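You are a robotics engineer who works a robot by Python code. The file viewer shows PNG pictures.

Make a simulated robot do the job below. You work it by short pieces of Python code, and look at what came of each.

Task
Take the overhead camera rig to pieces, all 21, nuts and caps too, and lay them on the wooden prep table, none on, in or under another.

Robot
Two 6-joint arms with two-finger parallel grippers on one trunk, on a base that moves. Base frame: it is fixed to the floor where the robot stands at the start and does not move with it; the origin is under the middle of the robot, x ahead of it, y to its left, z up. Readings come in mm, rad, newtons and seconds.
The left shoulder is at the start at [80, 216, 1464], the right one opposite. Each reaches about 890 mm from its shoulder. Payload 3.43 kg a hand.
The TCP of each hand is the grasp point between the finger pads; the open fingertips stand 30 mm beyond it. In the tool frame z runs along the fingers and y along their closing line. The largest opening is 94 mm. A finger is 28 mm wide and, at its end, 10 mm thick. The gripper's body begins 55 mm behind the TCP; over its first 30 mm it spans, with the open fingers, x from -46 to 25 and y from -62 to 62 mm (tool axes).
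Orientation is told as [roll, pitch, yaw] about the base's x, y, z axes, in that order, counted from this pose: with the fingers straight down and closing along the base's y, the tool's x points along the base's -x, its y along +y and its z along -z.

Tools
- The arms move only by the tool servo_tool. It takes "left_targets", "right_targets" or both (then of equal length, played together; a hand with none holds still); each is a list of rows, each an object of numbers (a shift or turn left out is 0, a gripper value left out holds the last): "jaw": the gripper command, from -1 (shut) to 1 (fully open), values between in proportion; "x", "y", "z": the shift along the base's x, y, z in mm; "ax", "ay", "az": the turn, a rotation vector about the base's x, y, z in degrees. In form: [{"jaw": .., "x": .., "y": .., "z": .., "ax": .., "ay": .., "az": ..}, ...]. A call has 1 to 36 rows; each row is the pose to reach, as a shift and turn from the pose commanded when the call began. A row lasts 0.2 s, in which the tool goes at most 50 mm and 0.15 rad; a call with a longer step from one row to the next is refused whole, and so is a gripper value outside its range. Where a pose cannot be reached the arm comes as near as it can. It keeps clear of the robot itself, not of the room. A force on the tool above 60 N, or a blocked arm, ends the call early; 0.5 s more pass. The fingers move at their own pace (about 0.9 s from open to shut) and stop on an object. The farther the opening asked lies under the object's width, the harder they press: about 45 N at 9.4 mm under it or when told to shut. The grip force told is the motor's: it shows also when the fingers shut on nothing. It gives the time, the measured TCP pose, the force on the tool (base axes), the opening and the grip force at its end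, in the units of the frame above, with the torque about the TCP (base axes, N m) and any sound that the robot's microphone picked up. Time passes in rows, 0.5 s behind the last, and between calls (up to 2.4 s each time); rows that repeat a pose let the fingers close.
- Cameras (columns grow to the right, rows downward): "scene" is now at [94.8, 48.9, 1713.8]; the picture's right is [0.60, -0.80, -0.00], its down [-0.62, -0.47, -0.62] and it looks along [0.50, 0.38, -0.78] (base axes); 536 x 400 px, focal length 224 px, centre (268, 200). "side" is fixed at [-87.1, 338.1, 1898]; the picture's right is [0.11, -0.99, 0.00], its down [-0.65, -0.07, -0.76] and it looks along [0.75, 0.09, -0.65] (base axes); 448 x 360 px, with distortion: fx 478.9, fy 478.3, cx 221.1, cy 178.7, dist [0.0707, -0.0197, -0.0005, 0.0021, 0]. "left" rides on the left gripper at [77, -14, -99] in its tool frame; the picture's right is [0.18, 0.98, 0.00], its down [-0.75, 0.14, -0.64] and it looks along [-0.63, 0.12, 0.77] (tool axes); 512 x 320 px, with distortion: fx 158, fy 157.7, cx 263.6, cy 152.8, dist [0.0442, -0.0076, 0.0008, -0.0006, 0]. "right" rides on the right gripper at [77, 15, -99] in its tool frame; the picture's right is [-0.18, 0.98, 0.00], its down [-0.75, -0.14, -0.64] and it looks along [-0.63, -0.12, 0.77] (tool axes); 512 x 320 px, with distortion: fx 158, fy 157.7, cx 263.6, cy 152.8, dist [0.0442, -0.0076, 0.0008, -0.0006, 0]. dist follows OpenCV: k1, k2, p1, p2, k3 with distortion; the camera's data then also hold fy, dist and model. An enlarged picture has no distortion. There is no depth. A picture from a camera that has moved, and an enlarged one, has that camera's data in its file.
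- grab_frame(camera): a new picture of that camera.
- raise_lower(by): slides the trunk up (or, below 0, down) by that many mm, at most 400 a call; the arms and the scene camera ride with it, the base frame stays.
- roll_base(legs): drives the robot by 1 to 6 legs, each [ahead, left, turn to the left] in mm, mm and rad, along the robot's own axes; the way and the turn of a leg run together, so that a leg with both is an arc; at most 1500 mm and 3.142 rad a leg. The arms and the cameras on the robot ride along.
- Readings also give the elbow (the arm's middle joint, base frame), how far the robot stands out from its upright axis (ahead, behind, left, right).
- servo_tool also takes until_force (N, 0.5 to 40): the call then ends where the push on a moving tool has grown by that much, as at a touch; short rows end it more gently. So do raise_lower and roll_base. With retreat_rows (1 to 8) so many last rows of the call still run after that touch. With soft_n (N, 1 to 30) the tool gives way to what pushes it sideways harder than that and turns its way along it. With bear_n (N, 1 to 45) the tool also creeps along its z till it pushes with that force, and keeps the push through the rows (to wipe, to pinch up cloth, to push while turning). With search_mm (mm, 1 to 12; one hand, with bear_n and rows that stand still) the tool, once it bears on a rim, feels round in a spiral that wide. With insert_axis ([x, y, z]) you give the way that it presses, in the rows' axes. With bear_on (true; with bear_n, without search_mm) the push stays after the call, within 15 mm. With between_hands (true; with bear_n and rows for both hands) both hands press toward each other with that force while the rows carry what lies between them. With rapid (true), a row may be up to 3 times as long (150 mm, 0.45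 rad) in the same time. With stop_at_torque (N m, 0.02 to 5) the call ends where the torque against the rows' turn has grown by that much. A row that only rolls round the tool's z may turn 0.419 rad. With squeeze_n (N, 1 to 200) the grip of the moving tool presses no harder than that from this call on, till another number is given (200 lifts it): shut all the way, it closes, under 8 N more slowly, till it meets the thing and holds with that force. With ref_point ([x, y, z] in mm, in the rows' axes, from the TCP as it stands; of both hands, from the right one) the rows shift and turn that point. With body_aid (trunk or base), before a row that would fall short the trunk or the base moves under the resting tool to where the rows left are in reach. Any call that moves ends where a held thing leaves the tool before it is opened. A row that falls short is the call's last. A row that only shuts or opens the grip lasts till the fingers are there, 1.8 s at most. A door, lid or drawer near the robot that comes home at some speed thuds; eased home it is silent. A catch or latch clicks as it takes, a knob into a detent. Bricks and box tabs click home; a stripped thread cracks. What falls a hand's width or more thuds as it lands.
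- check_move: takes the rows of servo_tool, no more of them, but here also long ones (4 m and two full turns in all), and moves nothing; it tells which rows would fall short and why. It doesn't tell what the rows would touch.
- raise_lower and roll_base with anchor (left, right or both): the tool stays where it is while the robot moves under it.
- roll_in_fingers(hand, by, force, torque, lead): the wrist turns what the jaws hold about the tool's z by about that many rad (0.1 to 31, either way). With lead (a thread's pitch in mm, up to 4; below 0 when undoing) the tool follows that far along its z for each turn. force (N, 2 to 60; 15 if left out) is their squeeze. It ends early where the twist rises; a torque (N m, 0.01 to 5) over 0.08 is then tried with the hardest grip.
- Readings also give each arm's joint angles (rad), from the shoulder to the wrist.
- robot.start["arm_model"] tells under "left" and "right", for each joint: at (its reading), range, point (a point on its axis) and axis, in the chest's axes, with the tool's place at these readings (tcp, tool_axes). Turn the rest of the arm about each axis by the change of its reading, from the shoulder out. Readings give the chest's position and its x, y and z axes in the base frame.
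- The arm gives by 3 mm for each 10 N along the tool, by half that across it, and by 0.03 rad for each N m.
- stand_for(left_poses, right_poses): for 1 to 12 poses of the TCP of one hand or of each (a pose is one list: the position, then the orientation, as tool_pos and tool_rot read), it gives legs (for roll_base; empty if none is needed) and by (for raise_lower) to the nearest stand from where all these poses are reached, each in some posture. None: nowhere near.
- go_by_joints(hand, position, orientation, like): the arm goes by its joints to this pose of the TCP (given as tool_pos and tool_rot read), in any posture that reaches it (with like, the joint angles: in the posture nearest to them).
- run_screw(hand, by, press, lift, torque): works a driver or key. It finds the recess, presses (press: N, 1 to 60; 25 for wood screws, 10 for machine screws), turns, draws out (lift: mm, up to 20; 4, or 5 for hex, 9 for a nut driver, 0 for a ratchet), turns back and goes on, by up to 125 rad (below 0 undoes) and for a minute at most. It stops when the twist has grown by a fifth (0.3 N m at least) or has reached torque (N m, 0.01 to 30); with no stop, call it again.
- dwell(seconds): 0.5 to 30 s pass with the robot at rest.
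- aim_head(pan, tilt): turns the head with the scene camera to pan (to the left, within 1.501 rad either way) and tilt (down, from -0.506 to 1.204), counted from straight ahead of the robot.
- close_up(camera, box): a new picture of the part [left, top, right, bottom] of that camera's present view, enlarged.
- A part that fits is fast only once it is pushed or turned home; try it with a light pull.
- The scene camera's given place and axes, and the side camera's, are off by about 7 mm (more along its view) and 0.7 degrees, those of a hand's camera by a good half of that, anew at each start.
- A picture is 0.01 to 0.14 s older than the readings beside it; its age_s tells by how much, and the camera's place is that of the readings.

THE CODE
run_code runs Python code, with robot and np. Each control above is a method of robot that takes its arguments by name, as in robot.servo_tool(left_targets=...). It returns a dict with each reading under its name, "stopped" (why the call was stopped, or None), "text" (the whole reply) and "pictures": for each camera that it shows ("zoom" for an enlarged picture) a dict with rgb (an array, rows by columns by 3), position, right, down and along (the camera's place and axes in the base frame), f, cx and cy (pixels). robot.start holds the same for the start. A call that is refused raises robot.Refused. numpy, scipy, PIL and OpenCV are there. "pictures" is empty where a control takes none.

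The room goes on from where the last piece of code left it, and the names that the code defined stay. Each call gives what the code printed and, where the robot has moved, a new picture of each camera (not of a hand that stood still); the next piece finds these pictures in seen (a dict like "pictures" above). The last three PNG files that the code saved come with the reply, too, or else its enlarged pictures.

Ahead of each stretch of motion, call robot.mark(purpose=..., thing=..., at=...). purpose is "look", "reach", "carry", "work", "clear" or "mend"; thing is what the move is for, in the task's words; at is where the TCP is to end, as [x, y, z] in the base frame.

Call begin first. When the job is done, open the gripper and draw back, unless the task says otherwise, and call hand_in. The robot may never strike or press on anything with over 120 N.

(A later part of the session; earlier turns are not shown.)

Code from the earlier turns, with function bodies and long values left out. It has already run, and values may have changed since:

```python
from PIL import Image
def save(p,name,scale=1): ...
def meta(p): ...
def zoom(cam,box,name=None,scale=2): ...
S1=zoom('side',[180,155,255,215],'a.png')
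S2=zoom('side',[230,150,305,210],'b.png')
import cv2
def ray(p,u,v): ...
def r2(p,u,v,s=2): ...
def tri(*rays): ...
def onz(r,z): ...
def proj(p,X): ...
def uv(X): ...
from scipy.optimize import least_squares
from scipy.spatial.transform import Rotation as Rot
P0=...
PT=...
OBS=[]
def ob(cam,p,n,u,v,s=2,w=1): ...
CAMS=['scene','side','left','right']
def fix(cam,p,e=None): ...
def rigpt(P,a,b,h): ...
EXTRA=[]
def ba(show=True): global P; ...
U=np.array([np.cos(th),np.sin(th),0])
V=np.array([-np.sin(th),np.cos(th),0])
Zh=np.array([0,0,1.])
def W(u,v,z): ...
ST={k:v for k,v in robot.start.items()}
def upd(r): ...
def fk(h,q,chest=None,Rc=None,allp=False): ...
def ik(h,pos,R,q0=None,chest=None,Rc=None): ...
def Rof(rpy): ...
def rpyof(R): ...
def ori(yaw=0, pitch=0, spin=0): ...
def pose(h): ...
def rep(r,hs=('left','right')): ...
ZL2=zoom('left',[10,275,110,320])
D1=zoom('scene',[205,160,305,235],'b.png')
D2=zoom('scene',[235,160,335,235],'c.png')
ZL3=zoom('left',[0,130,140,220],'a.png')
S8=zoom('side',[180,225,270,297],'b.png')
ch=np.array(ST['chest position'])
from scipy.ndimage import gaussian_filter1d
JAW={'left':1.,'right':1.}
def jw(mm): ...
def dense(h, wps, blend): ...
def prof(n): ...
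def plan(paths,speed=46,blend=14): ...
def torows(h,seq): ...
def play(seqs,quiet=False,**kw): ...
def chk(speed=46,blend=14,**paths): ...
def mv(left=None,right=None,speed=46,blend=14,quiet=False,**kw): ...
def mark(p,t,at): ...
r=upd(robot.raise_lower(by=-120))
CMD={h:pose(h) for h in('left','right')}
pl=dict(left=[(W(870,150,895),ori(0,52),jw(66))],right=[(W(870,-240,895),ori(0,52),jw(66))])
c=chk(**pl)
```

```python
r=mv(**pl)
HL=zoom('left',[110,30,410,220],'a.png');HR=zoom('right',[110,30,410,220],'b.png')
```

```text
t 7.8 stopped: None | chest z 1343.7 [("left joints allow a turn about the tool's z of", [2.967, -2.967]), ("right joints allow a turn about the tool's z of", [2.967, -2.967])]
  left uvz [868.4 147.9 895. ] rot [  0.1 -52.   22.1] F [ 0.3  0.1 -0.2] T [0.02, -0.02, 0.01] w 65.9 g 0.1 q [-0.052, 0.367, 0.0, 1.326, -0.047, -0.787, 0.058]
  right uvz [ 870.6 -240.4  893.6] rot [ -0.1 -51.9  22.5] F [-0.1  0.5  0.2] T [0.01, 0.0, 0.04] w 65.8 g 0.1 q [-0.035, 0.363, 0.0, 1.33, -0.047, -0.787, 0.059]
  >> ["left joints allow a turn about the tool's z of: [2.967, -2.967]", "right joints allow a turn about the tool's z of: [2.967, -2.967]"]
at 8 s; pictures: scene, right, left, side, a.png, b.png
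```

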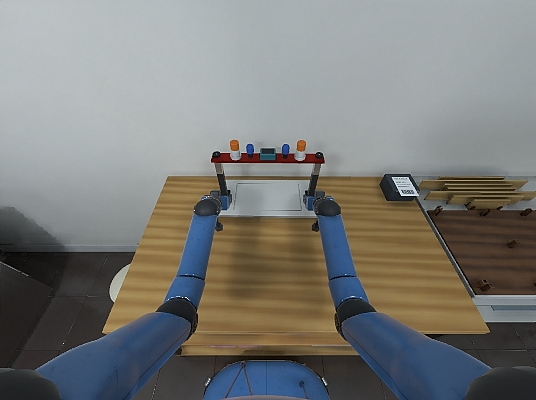

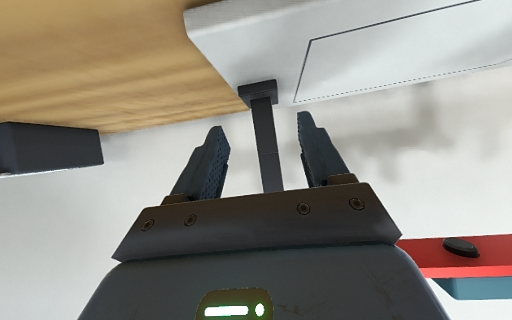

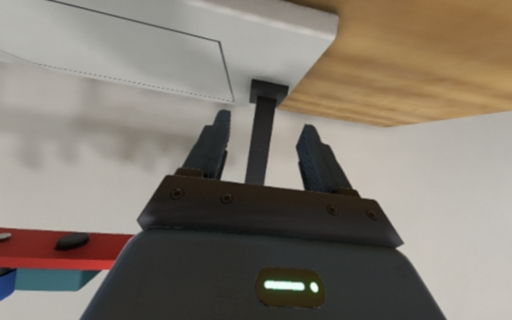

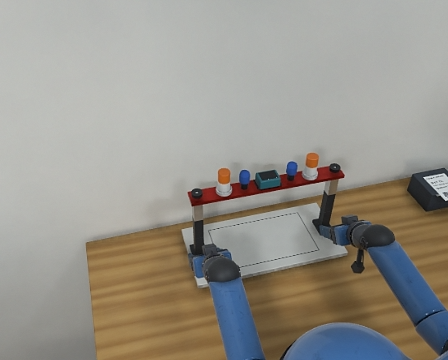

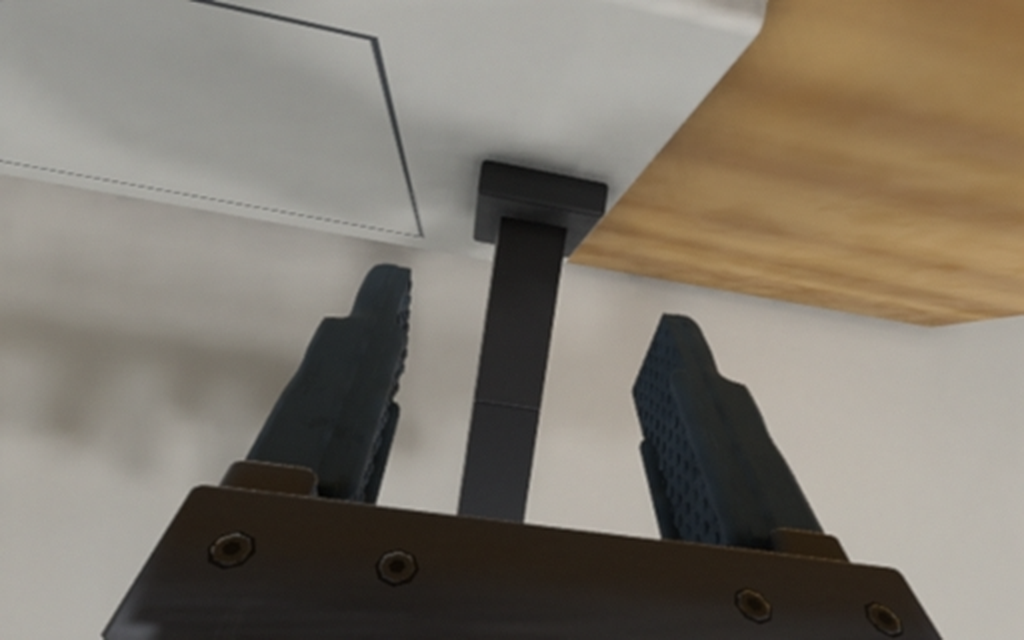

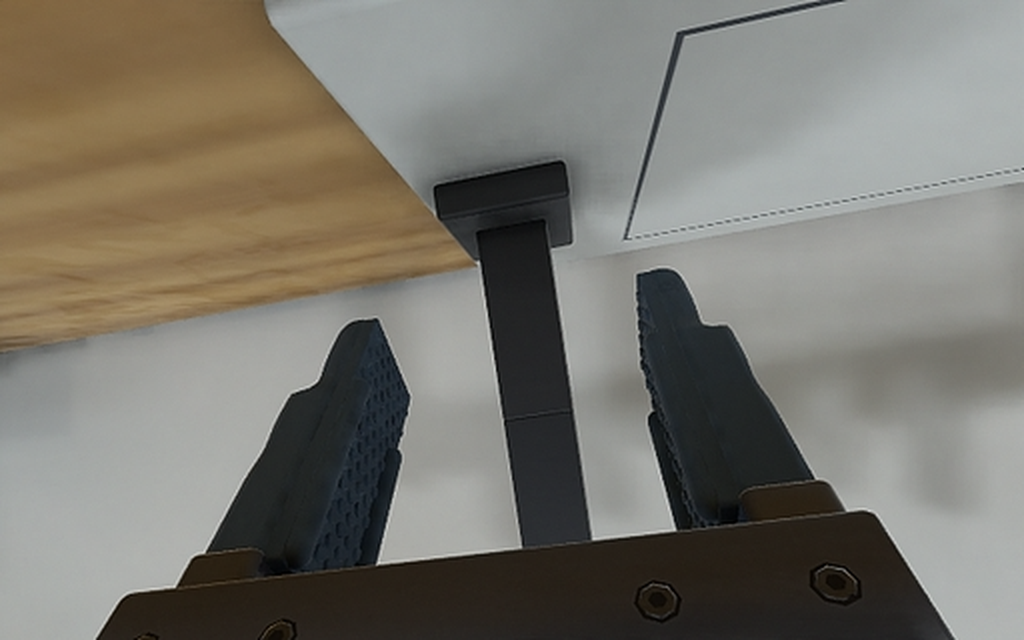

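```python
for h,p in(('left',HL),('right',HR)):
    t,R=pose(h);print(h,(R.T@(p['position']-t)).round(1),(R.T@p['right']).round(3),(R.T@p['down']).round(3),(R.T@p['along']).round(3))
    t,R=CMD[h];print(' cmd',(R.T@(p['position']-t)).round(1),(R.T@p['right']).round(3),(R.T@p['down']).round(3),(R.T@p['along']).round(3))
    print(' fk',uv(fk(h,ST[h+'_joint angles'])[0]))
def nomcam(h):
    s=-1 if h=='left' else 1
    al=np.array([-.6303,-s*.1175,.7674]);al/=np.linalg.norm(al);ri=np.cross([0,0,-1.],al);ri/=np.linalg.norm(ri)
    if ri[1]<0: ri=-ri
    return dict(position=np.array([77.2,s*14.45,-98.7]),right=ri,down=np.cross(al,ri),along=al)
print(nomcam('left'),nomcam('right'))
def intool(h,p):
    q=dict(p);q.update(nomcam(h));return q
P0.update(fx=12,fz=30);EXTRA[:]=[lambda P:(P['fz']-30)/1.0]
for h,p,L in(('left',HL,[(1,-1,411,269),(1,1,666,314),(-1,1,633,388)]),('right',HR,[(1,-1,377,319),(1,1,637,275),(-1,-1,410,397)])):
    for sx,sy,u,v in L: ob(h,intool(h,p),(lambda P,sx=sx,sy=sy:np.array([sx*P['fx'],sy*33,P['fz']])),u,v)
PT.update(pL_botFL='-wp,bp+wp,hf',pL_botFR='-wp,bp-wp,hf',pR_botFL='-wp,-bp+wp,hf',pR_botFR='-wp,-bp-wp,hf',fL_FL='-fa,bp+fb,hp',fL_FR='-fa,bp-fb,hp',fR_FL='-fa,-bp+fb,hp',fR_FR='-fa,-bp-fb,hp')
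for n,a in dict(rectFL=(374,39),rectBL=(421,236),pL_midFR=(474,402),pL_midFL=(539,409),pL_botFR=(501,217),pL_botFL=(567,228),fL_FR=(481,158),fL_FL=(609,184)).items(): ob('left',HL,n,*a)
for n,a in dict(rectFR=(680,34),rectBR=(626,239),pR_midFR=(505,419),pR_midFL=(571,411),pR_botFR=(477,231),pR_botFL=(545,219),fR_FR=(432,186),fR_FL=(566,159)).items(): ob('right',HR,n,*a)
ba();print(uv(rigpt(P,0,0,0)),uv(rigpt(P,0,P['bp'],P['hf'])),uv(rigpt(P,0,-P['bp'],P['h1'])))
```

```text
left [ 77.5 -14.1 -99.9] [ 0.186  0.983 -0.002] [-0.753  0.141 -0.643] [-0.631  0.121  0.766]
 cmd [  78.5  -15.3 -101.2] [0.181 0.983 0.003] [-0.754  0.141 -0.641] [-0.631  0.114  0.767]
 fk [868.7 148.3 894.8]
right [  77.9   13.4 -100.2] [-0.183  0.983 -0.   ] [-0.754 -0.14  -0.642] [-0.631 -0.117  0.767]
 cmd [ 78.4  13.2 -98.9] [-0.183  0.983  0.002] [-0.755 -0.139 -0.641] [-0.63  -0.119  0.767]
 fk [ 870.3 -240.5  894.2]
{'position': array([ 77.2 , -14.45, -98.7 ]), 'right': array([0.18326199, 0.98306411, 0.        ]), 'down': array([-0.75440826,  0.14063616, -0.64116273]), 'along': array([-0.63030407,  0.11750076,  0.76740495])} {'position': array([ 77.2 ,  14.45, -98.7 ]), 'right': array([-0.18326199,  0.98306411,  0.        ]), 'down': array([-0.75440826, -0.14063616, -0.64116273]), 'along': array([-0.63030407, -0.11750076,  0.76740495])}
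{'x0': (896.0, 0.8), 'y0': (321.0, 0.4), 'yaw': (22.3, 0.0), 'zt': (805.3, 0.6), 'Lb': (215.0, 0.2), 'Wb': (23.5, 0.2), 'hb': (240.1, 0.6), 'hb0': (229.9, 0.6), 'bp': (195.0, 0.2), 'wp': (12.2, 0.1), 'h1': (93.8, 0.5), 'h2': (162.0, 0.5), 'hn': (255.1, 0.6), 'bl': (121.9, 0.2), 'hl': (306.5, 0.6), 'ra': (80.6, 0.2), 'rb': (146.3, 0.2), 'hp': (14.1, 0.3), 'pa': (109.4, 0.3), 'pb': (224.2, 0.2), 'sa': (15.7, 0.2), 'sb': (22.8, 0.1), 'hc': (267.9, 0.6), 'a0': (-0.3, 0.4), 'hf': (26.2, 0.5), 'fa': (28.8, 1.0), 'fb': (22.0, 0.3), 'bm': (70.0, 100.0), 'fx': (13.2, 0.3), 'fz': (28.4, 0.7)}
{'scene': array([ 3.2 ,  0.78,  9.83, -0.46,  0.3 ,  0.06]), 'side': array([ 0.1 ,  1.31,  5.94,  0.14,  0.14, -0.3 ]), 'left': array([-3.9 , -0.69, -2.07, -0.17,  0.38,  0.14]), 'right': array([ 2.47, -1.97,  2.44,  0.09,  0.15, -0.02])}
cost 69.25572547925212 [('left', <function <lambda> at 0x7f856e072de0>, 1.5), ('right', <function <lambda> at 0x7f856e073060>, 1.1)]
[950.7 -46.4 805.3] [951.2 148.7 831.5] [ 950.1 -241.4  899.1]
at 8 s; pictures: none, as the robot has not moved
```

```python
def best(h,r=None):
    t,R=pose(h);Ts=[t];Rs=[R]
    p=(r or {}).get('pictures',{}).get(h)
    if p is None: p=robot.grab_frame(camera=h)['pictures'][h]
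    n=nomcam(h);Rc=np.stack([p['right'],p['down'],p['along']],1)@np.stack([n['right'],n['down'],n['along']],1).T
    Ts.append(p['position']-Rc@n['position']);Rs.append(Rc)
    return np.mean(Ts,0),Rot.from_matrix(Rs).mean().as_matrix()
def sync(h,k=0.7):
    t,R=best(h);p,Rc=CMD[h]
    CMD[h]=(p+k*(t-p),Rot.from_rotvec(k*Rot.from_matrix(R@Rc.T).as_rotvec()).as_matrix()@Rc)
def rep(r,hs=('left','right')):
    print('t',r.get('t'),'stopped:',r.get('stopped'),'| chest z',r.get('chest position',[0,0,0])[2])
    for h in hs:
        print(' ',h,'uvz',uv(np.array(ST[h+'_tool_pos'])),'rot',np.degrees(ST[h+'_tool_rot']).round(1),'F',uv(np.array(ST[h+'_wrist_force'])),'T',ST[h+'_wrist_torque'],'w',ST[h+'_gripper_width'],'g',ST[h+'_grip_force'],'q',np.round(ST[h+'_joint angles'],2).tolist())
    ex=[l for l in r['text'].split('\n') if l.split(':')[0] not in robot.start and 'joints allow' not in l]
    if ex: print('  >>',ex)
def play(seqs,quiet=False,**kw):
    n=len(next(iter(seqs.values())))
    for i in range(0,n,36):
        r=upd(robot.servo_tool(**{h+'_targets':torows(h,s[i:i+36]) for h,s in seqs.items()},**kw))
        for h,s in seqs.items():
            e=s[i:i+36][-1];JAW[h]=e[2]
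            CMD[h]=best(h,r) if r['stopped'] else (e[0].copy(),e[1].copy())
        if r['stopped']: break
    if not quiet or r['stopped']: rep(r,list(seqs))
    return r
def grip(j,*hs,**kw): return play({h:[(CMD[h][0],CMD[h][1],j)] for h in hs},**kw)
sync('left');sync('right')
mark('reach','overhead camera rig',W(945,148.7,871))
r=mv(left=[(W(945.5,148.7,871),ori(-.2,55))],right=[(W(944.5,-241.4,871),ori(-.2,55))],speed=25)
HL2=zoom('left',[110,30,410,220],'a.png');HR2=zoom('right',[110,30,410,220],'b.png')
```

```text
t 9.2 stopped: None | chest z 1343.7
  left uvz [948.9 148.1 868.9] rot [  0.2 -54.9  22.5] F [-0.3  1.  -0.9] T [0.0, 0.02, 0.01] w 65.9 g 0.0 q [-0.05, 0.66, 0.0, 0.74, -0.09, -0.44, 0.1]
  right uvz [ 946.2 -242.3  870.4] rot [  0.1 -54.8  22.4] F [-0.2 -0.  -1.3] T [0.0, 0.01, -0.02] w 65.8 g 0.0 q [-0.03, 0.62, 0.0, 0.8, -0.06, -0.47, 0.08]
at 9 s; pictures: scene, right, left, side, a.png, b.png
```

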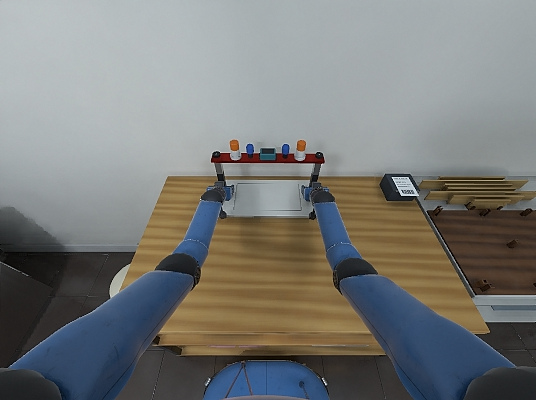

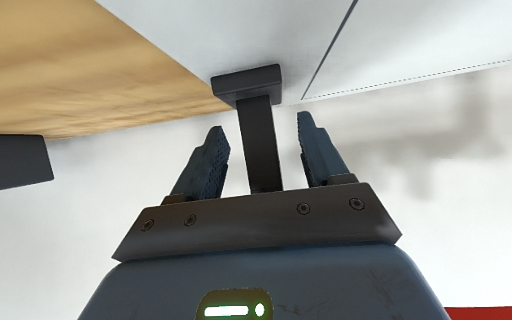

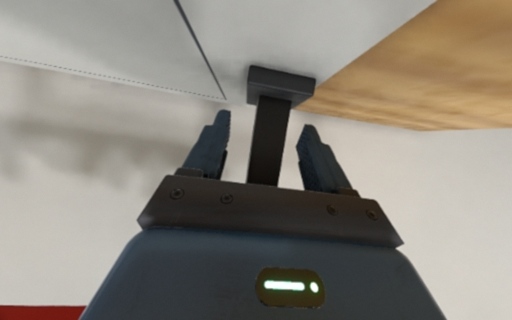

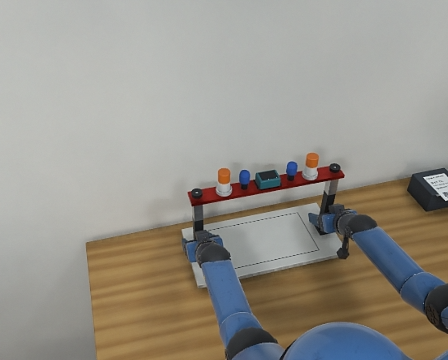

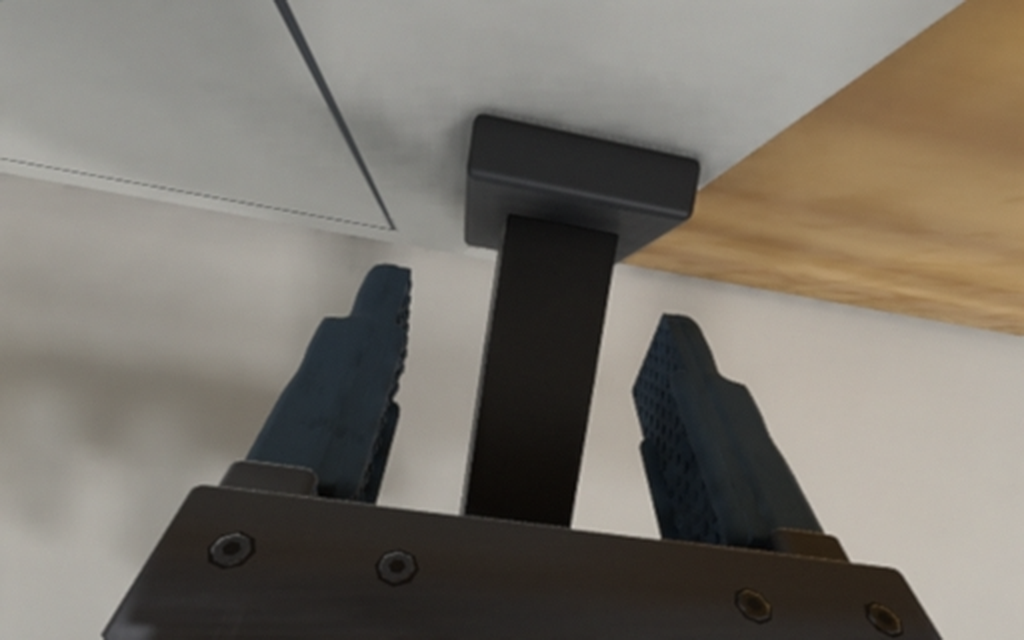

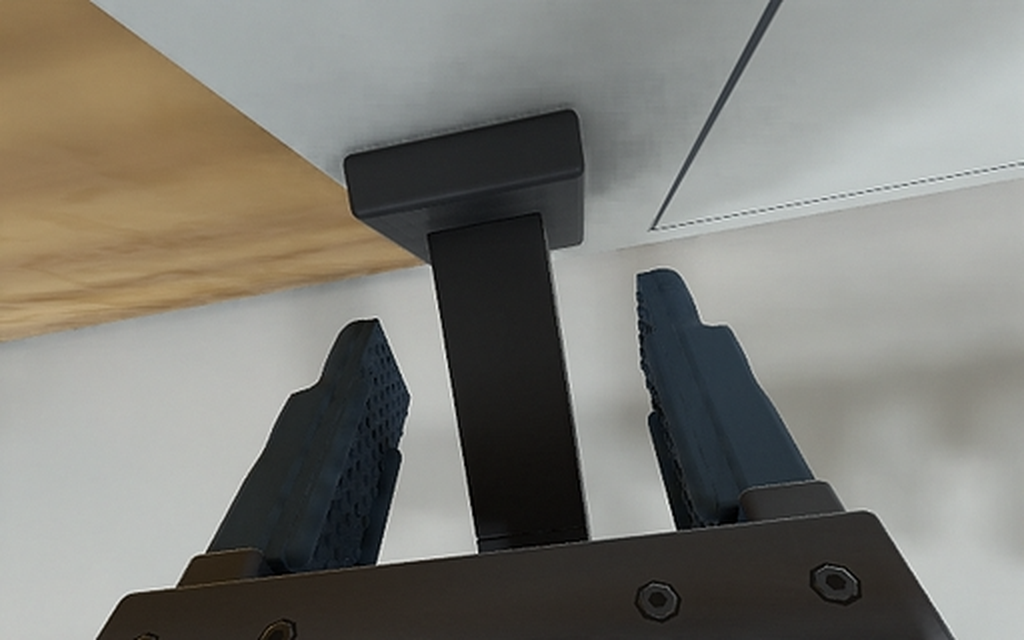

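```python
r=grip(-1,'left','right')
mark('work','overhead camera rig',CMD['left'][0]-140*U)
r=mv(left=[(CMD['left'][0]-140*U,)],right=[(CMD['right'][0]-140*U,)],speed=12,until_force=25)
```

```text
t 10.7 stopped: None | chest z 1343.7
  left uvz [948.4 148.2 868.9] rot [  0.1 -54.9  22.5] F [0.1 0.5 0.8] T [-0.03, 0.01, 0.0] w 28.5 g 45.7 q [-0.05, 0.65, 0.0, 0.74, -0.08, -0.44, 0.1]
  right uvz [ 946.2 -241.8  870.6] rot [ -0.1 -54.8  22.5] F [ 0.1 -0.1  1. ] T [-0.04, -0.02, 0.0] w 28.6 g 45.5 q [-0.03, 0.63, 0.0, 0.8, -0.07, -0.47, 0.08]
  >> ['left_mean force: [-0.52, 0.01, 0.34]', 'right_mean force: [0.16, 0.29, 0.62]']
t 16.8 stopped: None | chest z 1345.0
  left uvz [811.1 149.4 869.7] rot [  0.1 -54.7  22.5] F [5.3 1.  1.6] T [-0.04, 0.23, 0.34] w 28.4 g 45.3 q [-0.06, 0.18, 0.0, 1.5, -0.07, -0.72, 0.08]
  right uvz [ 810.1 -240.2  870.2] rot [ -0.1 -55.1  22.4] F [5.4 0.3 2.5] T [-0.1, 0.13, -0.21] w 28.5 g 45.0 q [-0.04, 0.16, 0.0, 1.52, -0.06, -0.72, 0.08]
at 17 s; pictures: scene, right, left, side
```

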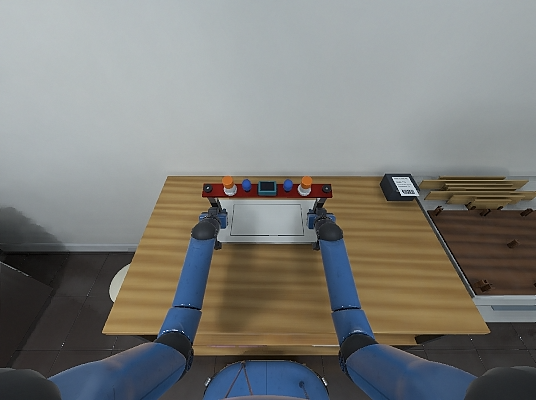

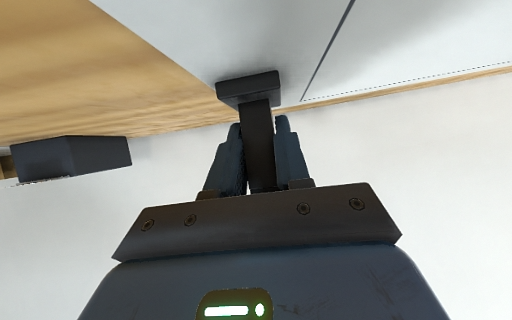

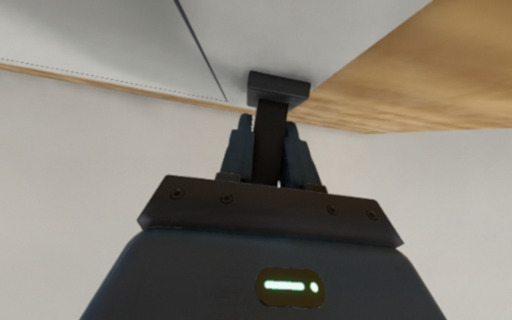

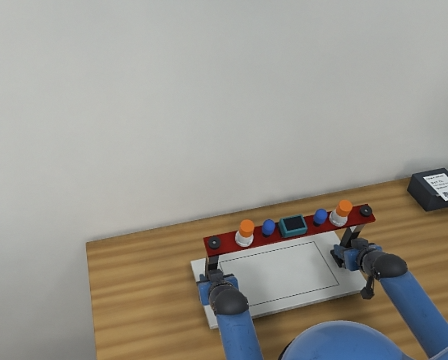

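```python
HL3=zoom('left',[110,30,410,220],'a.png');HR3=zoom('right',[110,30,410,220],'b.png')
E1=zoom('scene',[193,155,343,267],'c.png')
```

```text
at 17 s; pictures: a.png, b.png, c.png
```

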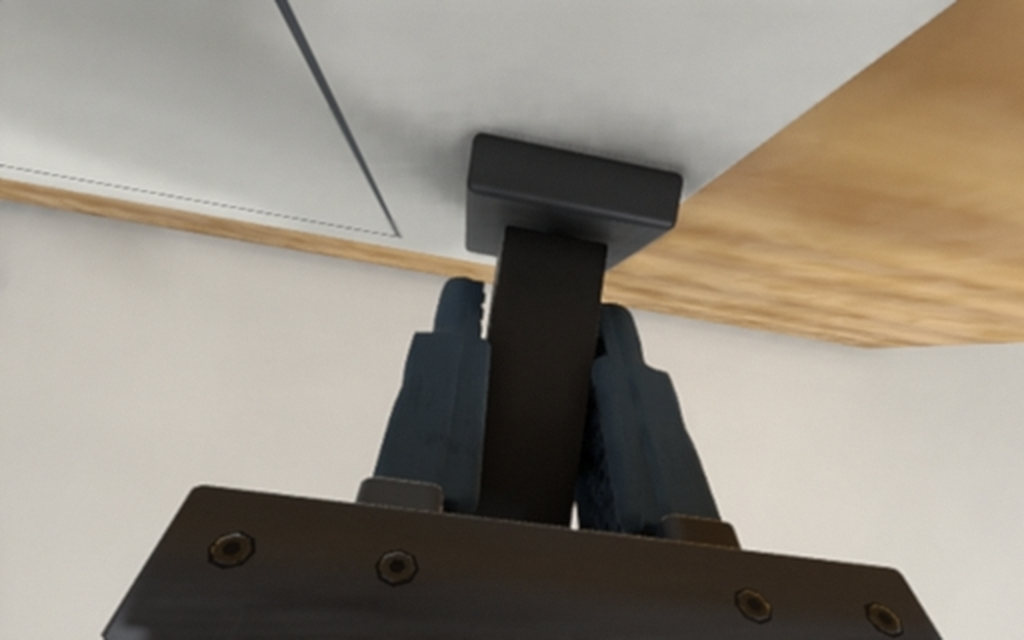

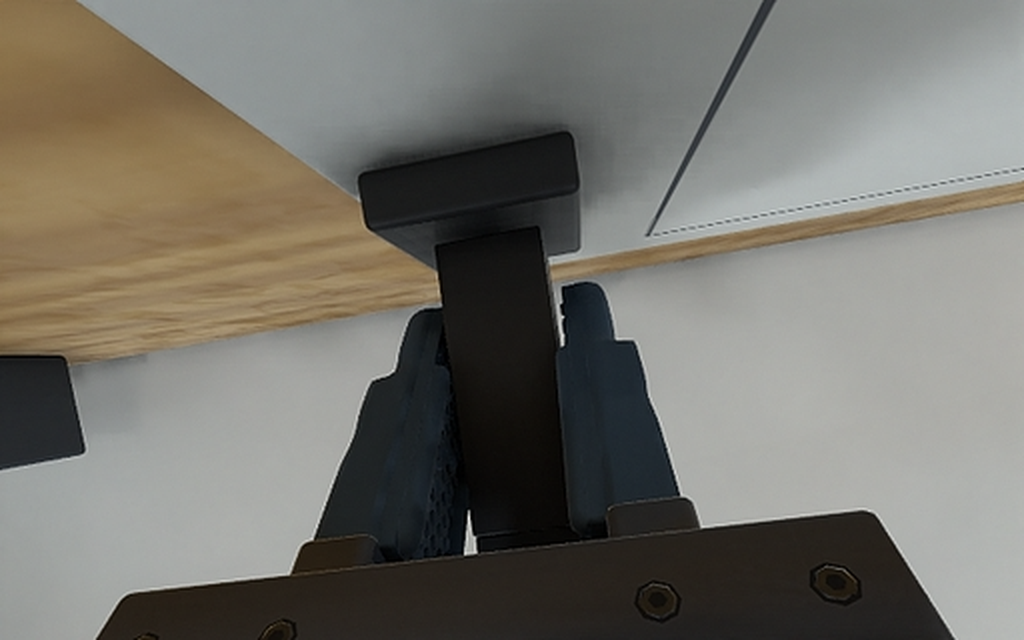

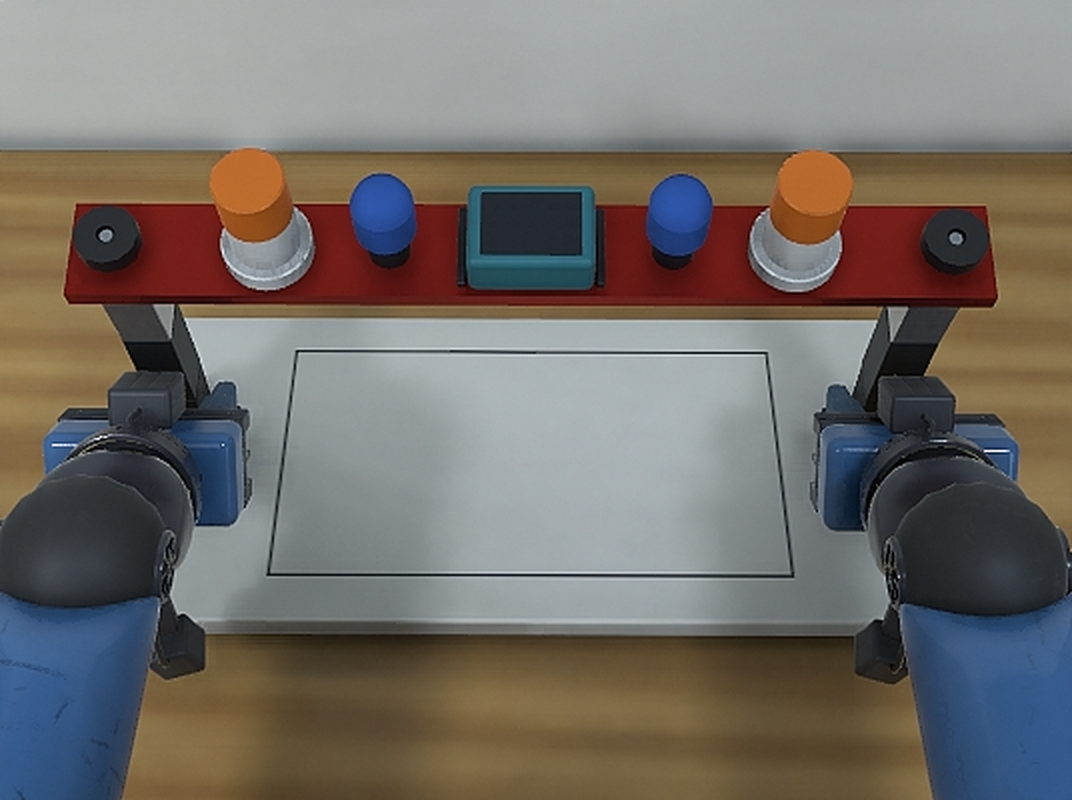

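```python
P0.update(x1=896-130*U[0],y1=321-130*U[1],yaw1=22.3)
def rig1(P,a,b,h):
    t=np.radians(P['yaw1']);return np.array([P['x1']+a*np.cos(t)-b*np.sin(t),P['y1']+a*np.sin(t)+b*np.cos(t),P['zt']+h])
def ob1(cam,p,n,u,v,w=1):
    c=compile(PT.get(n,n),'','eval');ob(cam,p,lambda P:rig1(P,*eval(c,{},P)),u,v,w=w)
for n,a in dict(rectBL=(394,228),pL_botFR=(508,214),pL_botFL=(618,234)).items(): ob('left',HL2,n,*a)
for n,a in dict(rectBR=(651,230),pR_botFR=(428,235),pR_botFL=(541,213),pR_midFR=(477,539),pR_midFL=(586,529)).items(): ob('right',HR2,n,*a)
for n,a in dict(rectBL=(399,236),pL_botFR=(505,226),pL_botFL=(607,244)).items(): ob1('left',HL3,n,*a)
for n,a in dict(rectBR=(648,235),pR_botFR=(436,246),pR_botFL=(540,226),pR_midFR=(475,538)).items(): ob1('right',HR3,n,*a)
for n,a in dict(BL=(76,203),BR=(987,207),FLtop=(64,294),FRtop=(999,298),nutL=(104,233),nutR=(957,236),orL=(248,181),orR=(816,183),scrBL=(482,192),scrBR=(581,193),scrFL=(480,254),scrFR=(582,254),rectBL=(297,351),rectBR=(766,353),rectFL=(268,575),rectFR=(793,576)).items(): ob1('scene',E1,n,*a)
ba();print(uv(rig1(P,0,0,0)),uv(rig1(P,0,P['bp'],P['hf'])),uv(rig1(P,0,-P['bp'],P['h1'])))
def overlay(cam,p,curves,name,s=2):
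    im=np.array(Image.fromarray(p['rgb']).resize((p['rgb'].shape[1]*s,p['rgb'].shape[0]*s),Image.LANCZOS));q=fix(cam,p)
    for c in curves:
        cv2.polylines(im,[(proj(q,c)*s*16).round().astype(np.int32)],False,(0,255,0),1,cv2.LINE_AA,4)
    Image.fromarray(im).save(name)
def circ(c,d): 
    t=np.linspace(0,2*np.pi,50);return c+np.outer(np.cos(t),U)*d/2+np.outer(np.sin(t),V)*d/2
def box(f,a,b,h,b0=0): return np.array([f(P,sa*a,b0+sb*b,h) for sa,sb in((1,1),(1,-1),(-1,-1),(-1,1),(1,1))])
cv=[circ(rigpt(P,0,b,h),d) for b,h,d in[(195,255,28),(195,245,28),(122,306.5,30),(122,282,30),(122,250,39),(122,240,39),(71,240,18),(71,260,26),(71,280,26)]]+[box(rigpt,20,29,268),box(rigpt,20,29,240)]
overlay('side',S1,cv,'a.png');overlay('side',S2,cv,'b.png');overlay('left',ZL2,cv+[circ(rigpt(P,0,122,222),28),circ(rigpt(P,0,71,226),10)],'c.png')
```

```text
{'x0': (893.1, 0.7), 'y0': (318.7, 0.4), 'yaw': (23.0, 0.0), 'zt': (805.9, 0.6), 'Lb': (215.8, 0.2), 'Wb': (23.8, 0.2), 'hb': (246.8, 0.5), 'hb0': (238.1, 0.6), 'bp': (195.7, 0.2), 'wp': (11.7, 0.1), 'h1': (95.6, 0.4), 'h2': (167.2, 0.5), 'hn': (261.2, 0.6), 'bl': (122.9, 0.2), 'hl': (310.3, 0.6), 'ra': (79.7, 0.2), 'rb': (147.7, 0.1), 'hp': (14.8, 0.3), 'pa': (113.5, 0.2), 'pb': (226.7, 0.2), 'sa': (16.2, 0.2), 'sb': (22.9, 0.1), 'hc': (273.2, 0.5), 'a0': (5.6, 0.3), 'hf': (29.9, 0.4), 'fa': (25.4, 0.8), 'fb': (22.1, 0.3), 'bm': (70.0, 100.0), 'fx': (13.0, 0.3), 'fz': (25.0, 0.7), 'x1': (755.3, 0.7), 'y1': (262.0, 0.4), 'yaw1': (23.1, 0.1)}
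{'scene': array([ 8.870e+00, -5.311e+01, -4.700e-01, -3.370e+00,  5.000e-02,
       -2.300e-01]), 'side': array([ 19.32,   7.34, -10.69,   0.5 ,  -0.67,  -0.57]), 'left': array([-2.7 ,  2.05, -2.11,  0.27,  0.24, -0.3 ]), 'right': array([ 0.8 ,  0.58,  0.79, -0.04,  0.2 , -0.42])}
cost 8016.602870151465 [('side', 'FLtop', 1.2), ('side', 'FLbot', 2.0), ('scene', 'FLbot', 1.4), ('scene', 'BL', 2.6), ('side', 'orL', 1.6), ('scene', 'orL', 3.5), ('side', 'FRtop', 1.3), ('scene', 'FRtop', 5.1), ('side', 'FRbot', 2.3), ('scene', 'FRbot', 3.7), ('scene', 'nutR', 4.5), ('side', 'orR', 1.4), ('scene', 'orR', 7.0), ('scene', 'scrBL', 2.2), ('scene', 'scrBR', 3.2), ('scene', 'scrFL', 3.5), ('scene', 'scrFR', 4.0), ('scene', 'pR_tanFL', 1.7), ('scene', 'pR_tanFR', 1.6), ('side', 'pR_midFL', 2.8), ('side', 'pR_midFR', 2.0), ('scene', 'pR_midFR', 1.1), ('side', 'pL_tanFL', 1.7), ('scene', 'pL_tanFL', 2.3), ('scene', 'pL_tanFR', 2.1), ('side', 'pL_midFL', 2.9), ('scene', 'pL_midFL', 2.9), ('side', 'pL_midFR', 1.9), ('scene', 'pL_midFR', 2.6), ('side', 'rectBL', 1.2), ('scene', 'rectBL', 10.2), ('side', 'rectBR', 1.2), ('scene', 'rectBR', 8.1), ('scene', 'rectFL', 6.8), ('scene', 'rectFR', 5.4), ('side', 'rectFR', 2.7), ('side', 'plFRt', 1.7), ('scene', 'plFRb', 1.9), ('side', 'plFRb', 1.4), ('scene', 'plFLt', 3.3), ('scene', 'plFLb', 3.7), ('side', 'plFLb', 1.8), ('side', 'plBLt', 3.4), ('side', 'plBRt', 3.8), ('right', 'rectFL', 2.2), ('right', 'rectBL', 1.3), ('right', 'plFLt', 1.5), ('right', 'plFLb', 2.2), ('left', 'plFLb', 1.1), ('scene', 'FLtop', 5.7), ('scene', 'FLbot', 4.1), ('scene', 'BL', 3.2), ('scene', 'nutL', 5.0), ('scene', 'orL', 8.0), ('scene', 'scrBL', 4.4), ('scene', 'scrBR', 4.2), ('scene', 'scrFL', 6.8), ('scene', 'scrFR', 6.7), ('scene', 'pL_tanFL', 2.4), ('scene',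 'pL_tanFR', 2.2), ('scene', 'pL_midFL', 2.6), ('scene', 'pL_midFR', 1.3), ('scene', 'rectBL', 7.3), ('scene', 'rectBR', 8.6), ('scene', 'rectFL', 6.1), ('scene', 'rectFR', 7.1), ('scene', 'plFLt', 2.2), ('scene', 'plFLb', 2.4), ('scene', 'FRtop', 4.0), ('scene', 'FRbot', 2.4), ('scene', 'BR', 1.9), ('scene', 'nutR', 3.9), ('scene', 'orR', 7.5), ('scene', 'pR_tanFL', 1.1), ('scene', 'pR_tanFR', 1.4), ('scene', 'pR_midFR', 2.2), ('scene', 'plFRt', 3.5), ('scene', 'plFRb', 4.0), ('left', 'rectBR', 1.8), ('left', 'plBRt', 2.4), ('side', 'rectFL', 2.7), ('side', 'rectBL', 1.1), ('left', <function <lambda> at 0x7f856e072f20>, 1.2), ('right', <function <lambda> at 0x7f856e072fc0>, 2.1), ('right', <function <lambda> at 0x7f856e073100>, 1.8), ('left', 'rectBL', 1.6), ('left', 'pL_midFL', 1.7), ('left', 'pL_botFR', 1.2), ('left', 'pL_botFL', 1.9), ('left', 'fL_FR', 1.4), ('right', 'rectFR', 3.0), ('right', 'pR_botFR', 2.4), ('right', 'pR_botFL', 2.1), ('right', 'fR_FR', 1.5), ('left', 'rectBL', 2.3), ('left', 'pL_botFR', 2.1), ('left', 'pL_botFL', 2.2), ('right', 'pR_botFR', 2.7), ('right', 'pR_botFL', 2.9), ('right', 'pR_midFR', 1.1), ('left', <function ob1.<locals>.<lambda> at 0x7f856e072700>, 4.5), ('left', <function ob1.<locals>.<lambda> at 0x7f856e072200>, 3.9), ('left', <function ob1.<locals>.<lambda> at 0x7f856e0722a0>, 5.2), ('right', <function ob1.<locals>.<lambda> at 0x7f856e072340>, 5.3), ('right', <function ob1.<locals>.<lambda> at 0x7f856e072160>, 6.2), ('right', <function ob1.<locals>.<lambda> at 0x7f856e0720c0>, 4.6), ('right', <function ob1.<locals>.<lambda> at 0x7f856e071ee0>, 4.2), ('scene', <function ob1.<locals>.<lambda> at 0x7f856e071f80>, 4.5), ('scene', <function ob1.<locals>.<lambda> at 0x7f856e072020>, 5.3), ('scene', <function ob1.<locals>.<lambda> at 0x7f856e071e40>,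 7.1), ('scene', <function ob1.<locals>.<lambda> at 0x7f856e071620>, 8.1), ('scene', <function ob1.<locals>.<lambda> at 0x7f856e0723e0>, 7.2), ('scene', <function ob1.<locals>.<lambda> at 0x7f856e071c60>, 7.4), ('scene', <function ob1.<locals>.<lambda> at 0x7f856e071d00>, 15.0), ('scene', <function ob1.<locals>.<lambda> at 0x7f856e071b20>, 15.4), ('scene', <function ob1.<locals>.<lambda> at 0x7f856e071bc0>, 6.2), ('scene', <function ob1.<locals>.<lambda> at 0x7f856e071da0>, 6.6), ('scene', <function ob1.<locals>.<lambda> at 0x7f856e071800>, 10.5), ('scene', <function ob1.<locals>.<lambda> at 0x7f856e0718a0>, 10.4), ('scene', <function ob1.<locals>.<lambda> at 0x7f856e071940>, 17.9), ('scene', <function ob1.<locals>.<lambda> at 0x7f856e071760>, 17.4), ('scene', <function ob1.<locals>.<lambda> at 0x7f856e0716c0>, 19.6), ('scene', <function ob1.<locals>.<lambda> at 0x7f856e0719e0>, 19.7)]
[798.1 -47.  805.9] [796.1 148.7 835.8] [ 800.  -242.6  901.5]
at 17 s; pictures: a.png, b.png, c.png
```

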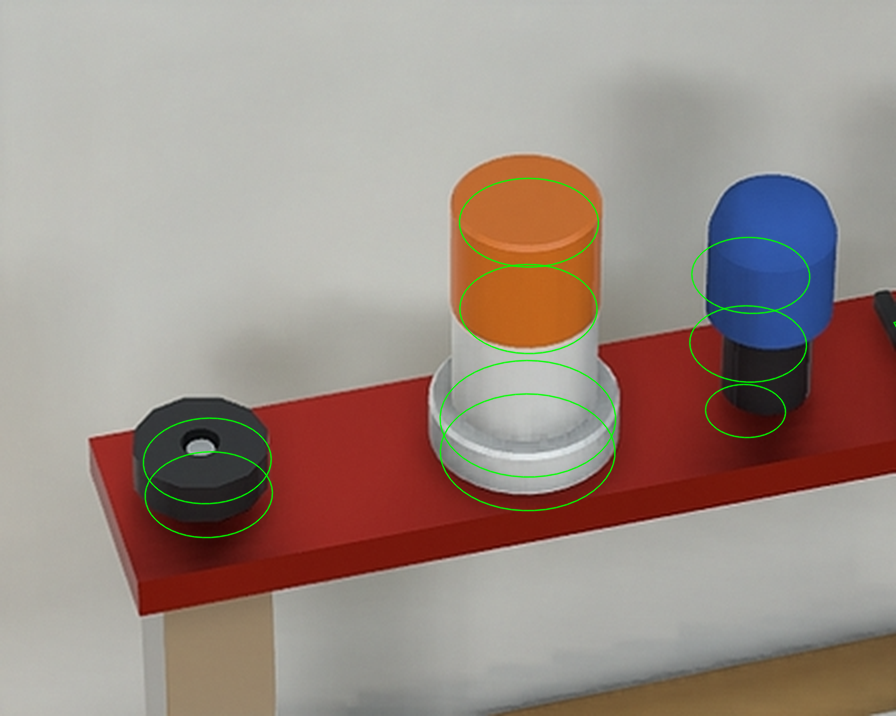

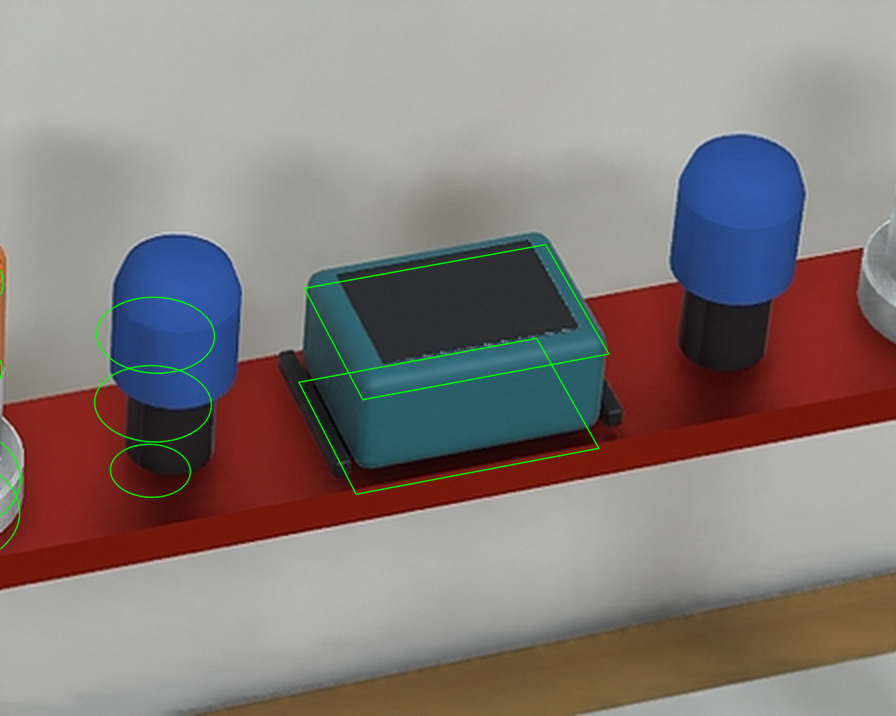

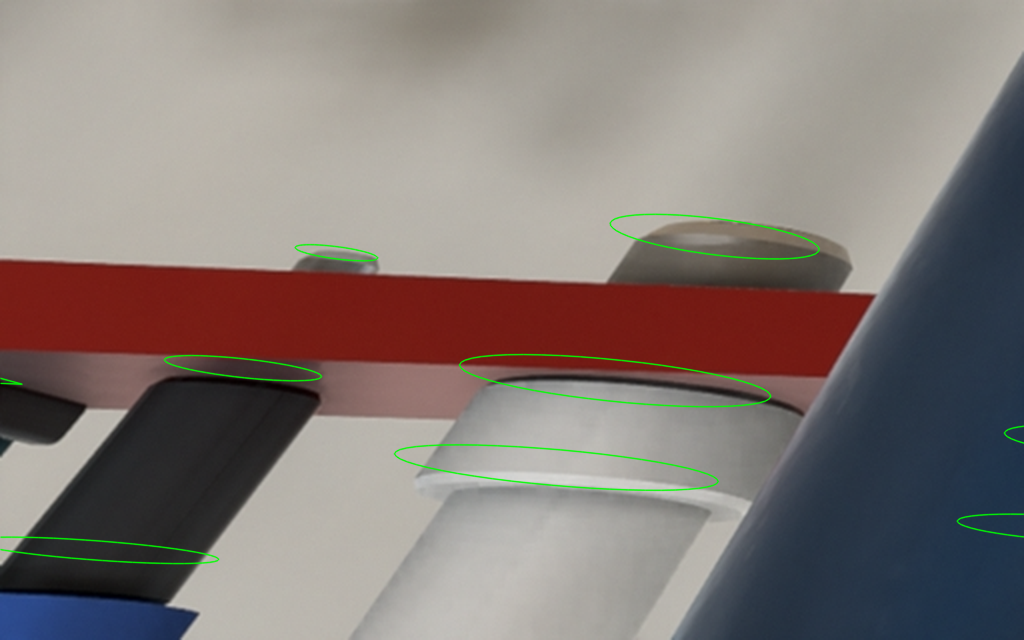

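```python
del OBS[-23:]
for k in('x1','y1','yaw1'): P0.pop(k)
CE={c:np.zeros(6) for c in CAMS}
ba()
S9=zoom('side',[185,185,385,345],'a.png')
def fit6(L,free=6):
    def res(x):
        x=np.r_[x,np.zeros(6-len(x))]
        R=Rot.from_euler('ZYX',[22.5+x[2],x[4],x[5]],degrees=True).as_matrix();t=W(x[0],x[1],P['zt']+x[3]);r=[]
        for cam,p,n,u,v in L:
            X=R@np.array(eval(PT.get(n,n),{},P))+t;o,d=r2(fix(cam,p),u,v);r+=list(np.cross(X-o,d))
        return r
    s=least_squares(res,[820,-46,0,0,0,0][:free]);print('u,v,yaw,dz,pitch,roll',s.x.round(2),'rms',np.linalg.norm(s.fun.reshape(-1,3),axis=1).round(1));return s.x
def LL(cam,p,**d): return [(cam,p,n,*a) for n,a in d.items()]
beam=LL('scene',E1,BL=(76,203),BR=(987,207),FLtop=(64,294),FRtop=(999,298),nutL=(104,233),nutR=(957,236),orL=(248,181),orR=(816,183),scrBL=(482,192),scrBR=(581,193),scrFL=(480,254),scrFR=(582,254))
plate=LL('scene',E1,rectBL=(297,351),rectBR=(766,353),rectFL=(268,575),rectFR=(793,576))
hand=LL('left',HL3,rectBL=(399,236),pL_botFR=(505,226),pL_botFL=(607,244))+LL('right',HR3,rectBR=(648,235),pR_botFR=(436,246),pR_botFL=(540,226))
fit6(beam,3);fit6(beam);fit6(plate,3);fit6(plate);fit6(hand,3);fit6(hand+plate)
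S10=zoom('side',[310,190,390,270],'b.png');S11=zoom('side',[185,225,265,300],'c.png')
```

```text
{'x0': (896.5, 0.7), 'y0': (321.1, 0.4), 'yaw': (22.3, 0.0), 'zt': (805.1, 0.6), 'Lb': (215.0, 0.2), 'Wb': (23.5, 0.2), 'hb': (240.2, 0.6), 'hb0': (230.0, 0.6), 'bp': (195.1, 0.2), 'wp': (12.2, 0.1), 'h1': (93.9, 0.5), 'h2': (162.1, 0.5), 'hn': (255.2, 0.6), 'bl': (121.9, 0.2), 'hl': (306.6, 0.6), 'ra': (80.5, 0.2), 'rb': (146.3, 0.2), 'hp': (14.1, 0.3), 'pa': (109.4, 0.2), 'pb': (224.3, 0.2), 'sa': (15.7, 0.2), 'sb': (22.8, 0.1), 'hc': (268.1, 0.6), 'a0': (-0.4, 0.4), 'hf': (26.1, 0.5), 'fa': (28.4, 0.9), 'fb': (22.1, 0.3), 'bm': (70.0, 100.0), 'fx': (13.2, 0.3), 'fz': (28.0, 0.7)}
{'scene': array([ 3.18,  0.37,  9.86, -0.48,  0.31,  0.07]), 'side': array([-0.21,  0.79,  5.96,  0.13,  0.15, -0.29]), 'left': array([-3.69, -0.35, -1.85, -0.12,  0.37,  0.14]), 'right': array([ 2.48, -1.39,  1.98,  0.17,  0.11, -0.01])}
cost 79.93542160128712 [('scene', 'pL_midFL', 1.1), ('left', <function <lambda> at 0x7f856e072de0>, 1.2)]
u,v,yaw,dz,pitch,roll [ 7.7153e+02 -4.5300e+01  8.0000e-02] rms [ 9.4  9.3  3.8  3.3  2.   2.5 11.  10.9  1.1  0.9  4.2  4.1]
u,v,yaw,dz,pitch,roll [ 8.5095e+02 -4.5020e+01  1.0000e-01  9.7500e+00 -1.7230e+01  3.0000e-02] rms [0.1 0.1 0.1 0.5 0.5 0.6 0.6 0.1 0.3 0.6 0.1 0.2]
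u,v,yaw,dz,pitch,roll [ 8.234e+02 -4.513e+01  1.400e-01] rms [0.4 0.2 0.3 0. ]
u,v,yaw,dz,pitch,roll [ 8.2376e+02 -4.5140e+01  1.6000e-01 -4.7000e-01 -2.2000e-01  4.0000e-02] rms [0.3 0.2 0.3 0.2]
u,v,yaw,dz,pitch,roll [825.93 -45.91   0.83] rms [0.6 0.6 0.6 0.5 1.1 0.5]
u,v,yaw,dz,pitch,roll [ 8.2266e+02 -4.5400e+01  7.0000e-02  1.0800e+00  1.8000e-01 -2.0000e-01] rms [0.3 0.3 0.5 0.2 0.4 0.5 0.5 0.8 0.3 0.5]
at 17 s; pictures: a.png, b.png, c.png
```

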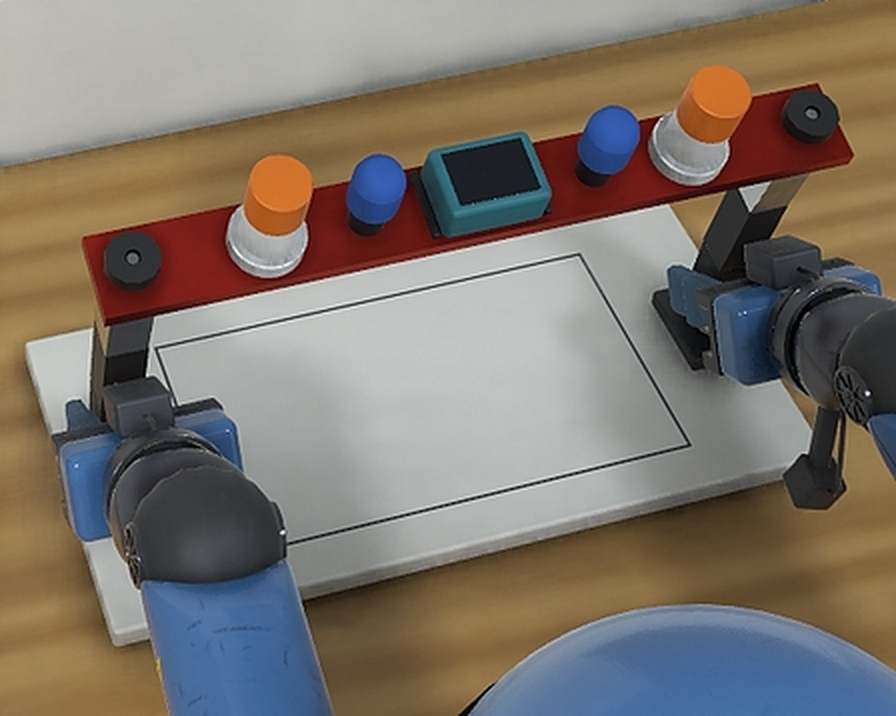

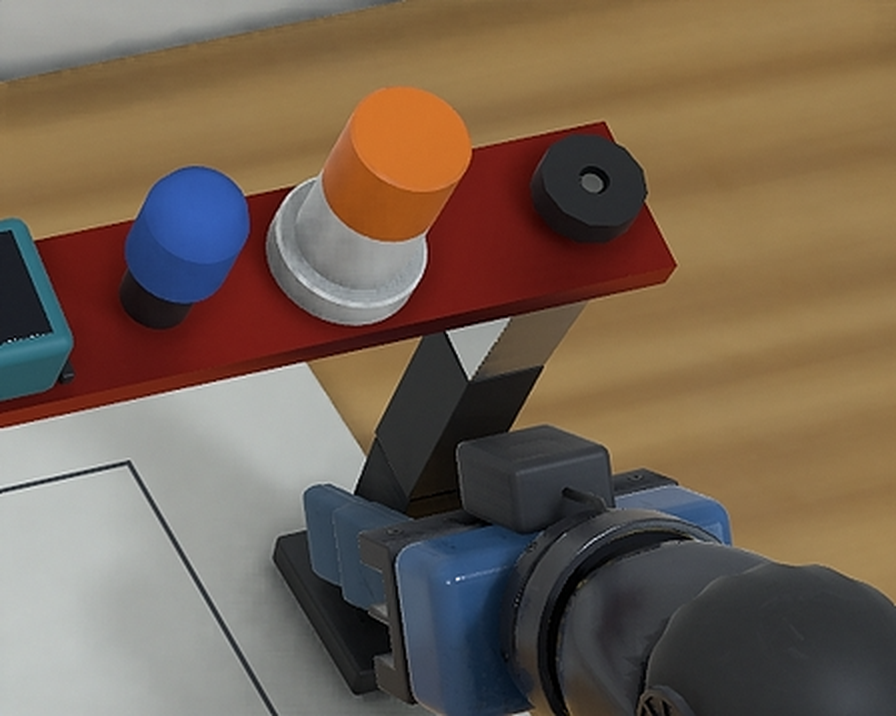

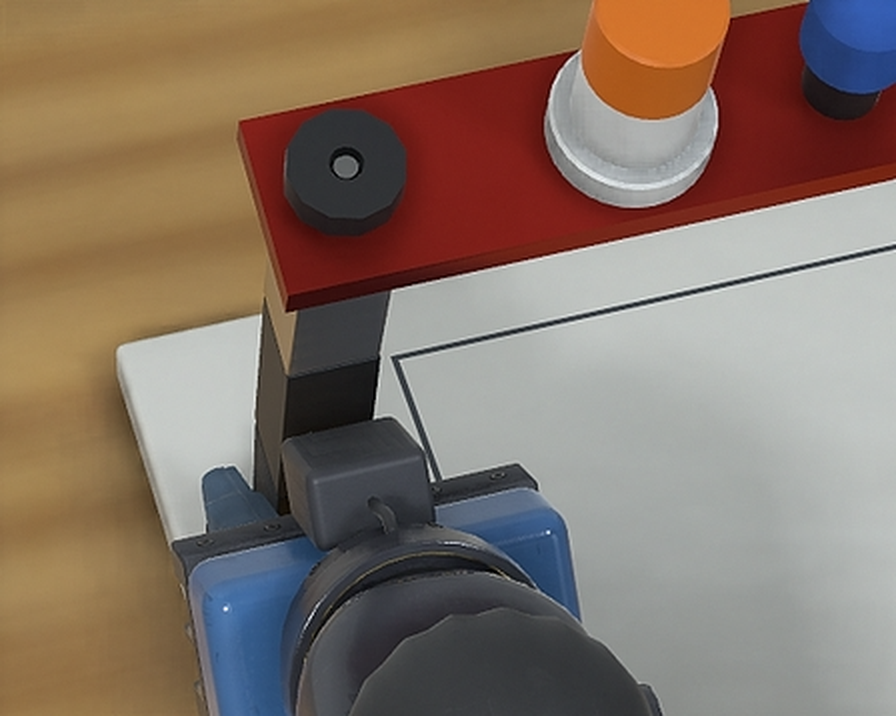

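```python
A1=zoom('right',[215,140,315,205],'a.png');A2=zoom('scene',[300,185,345,230],'b.png');A3=zoom('side',[325,225,370,270],'c.png')
```

```text
at 17 s; pictures: a.png, b.png, c.png
```

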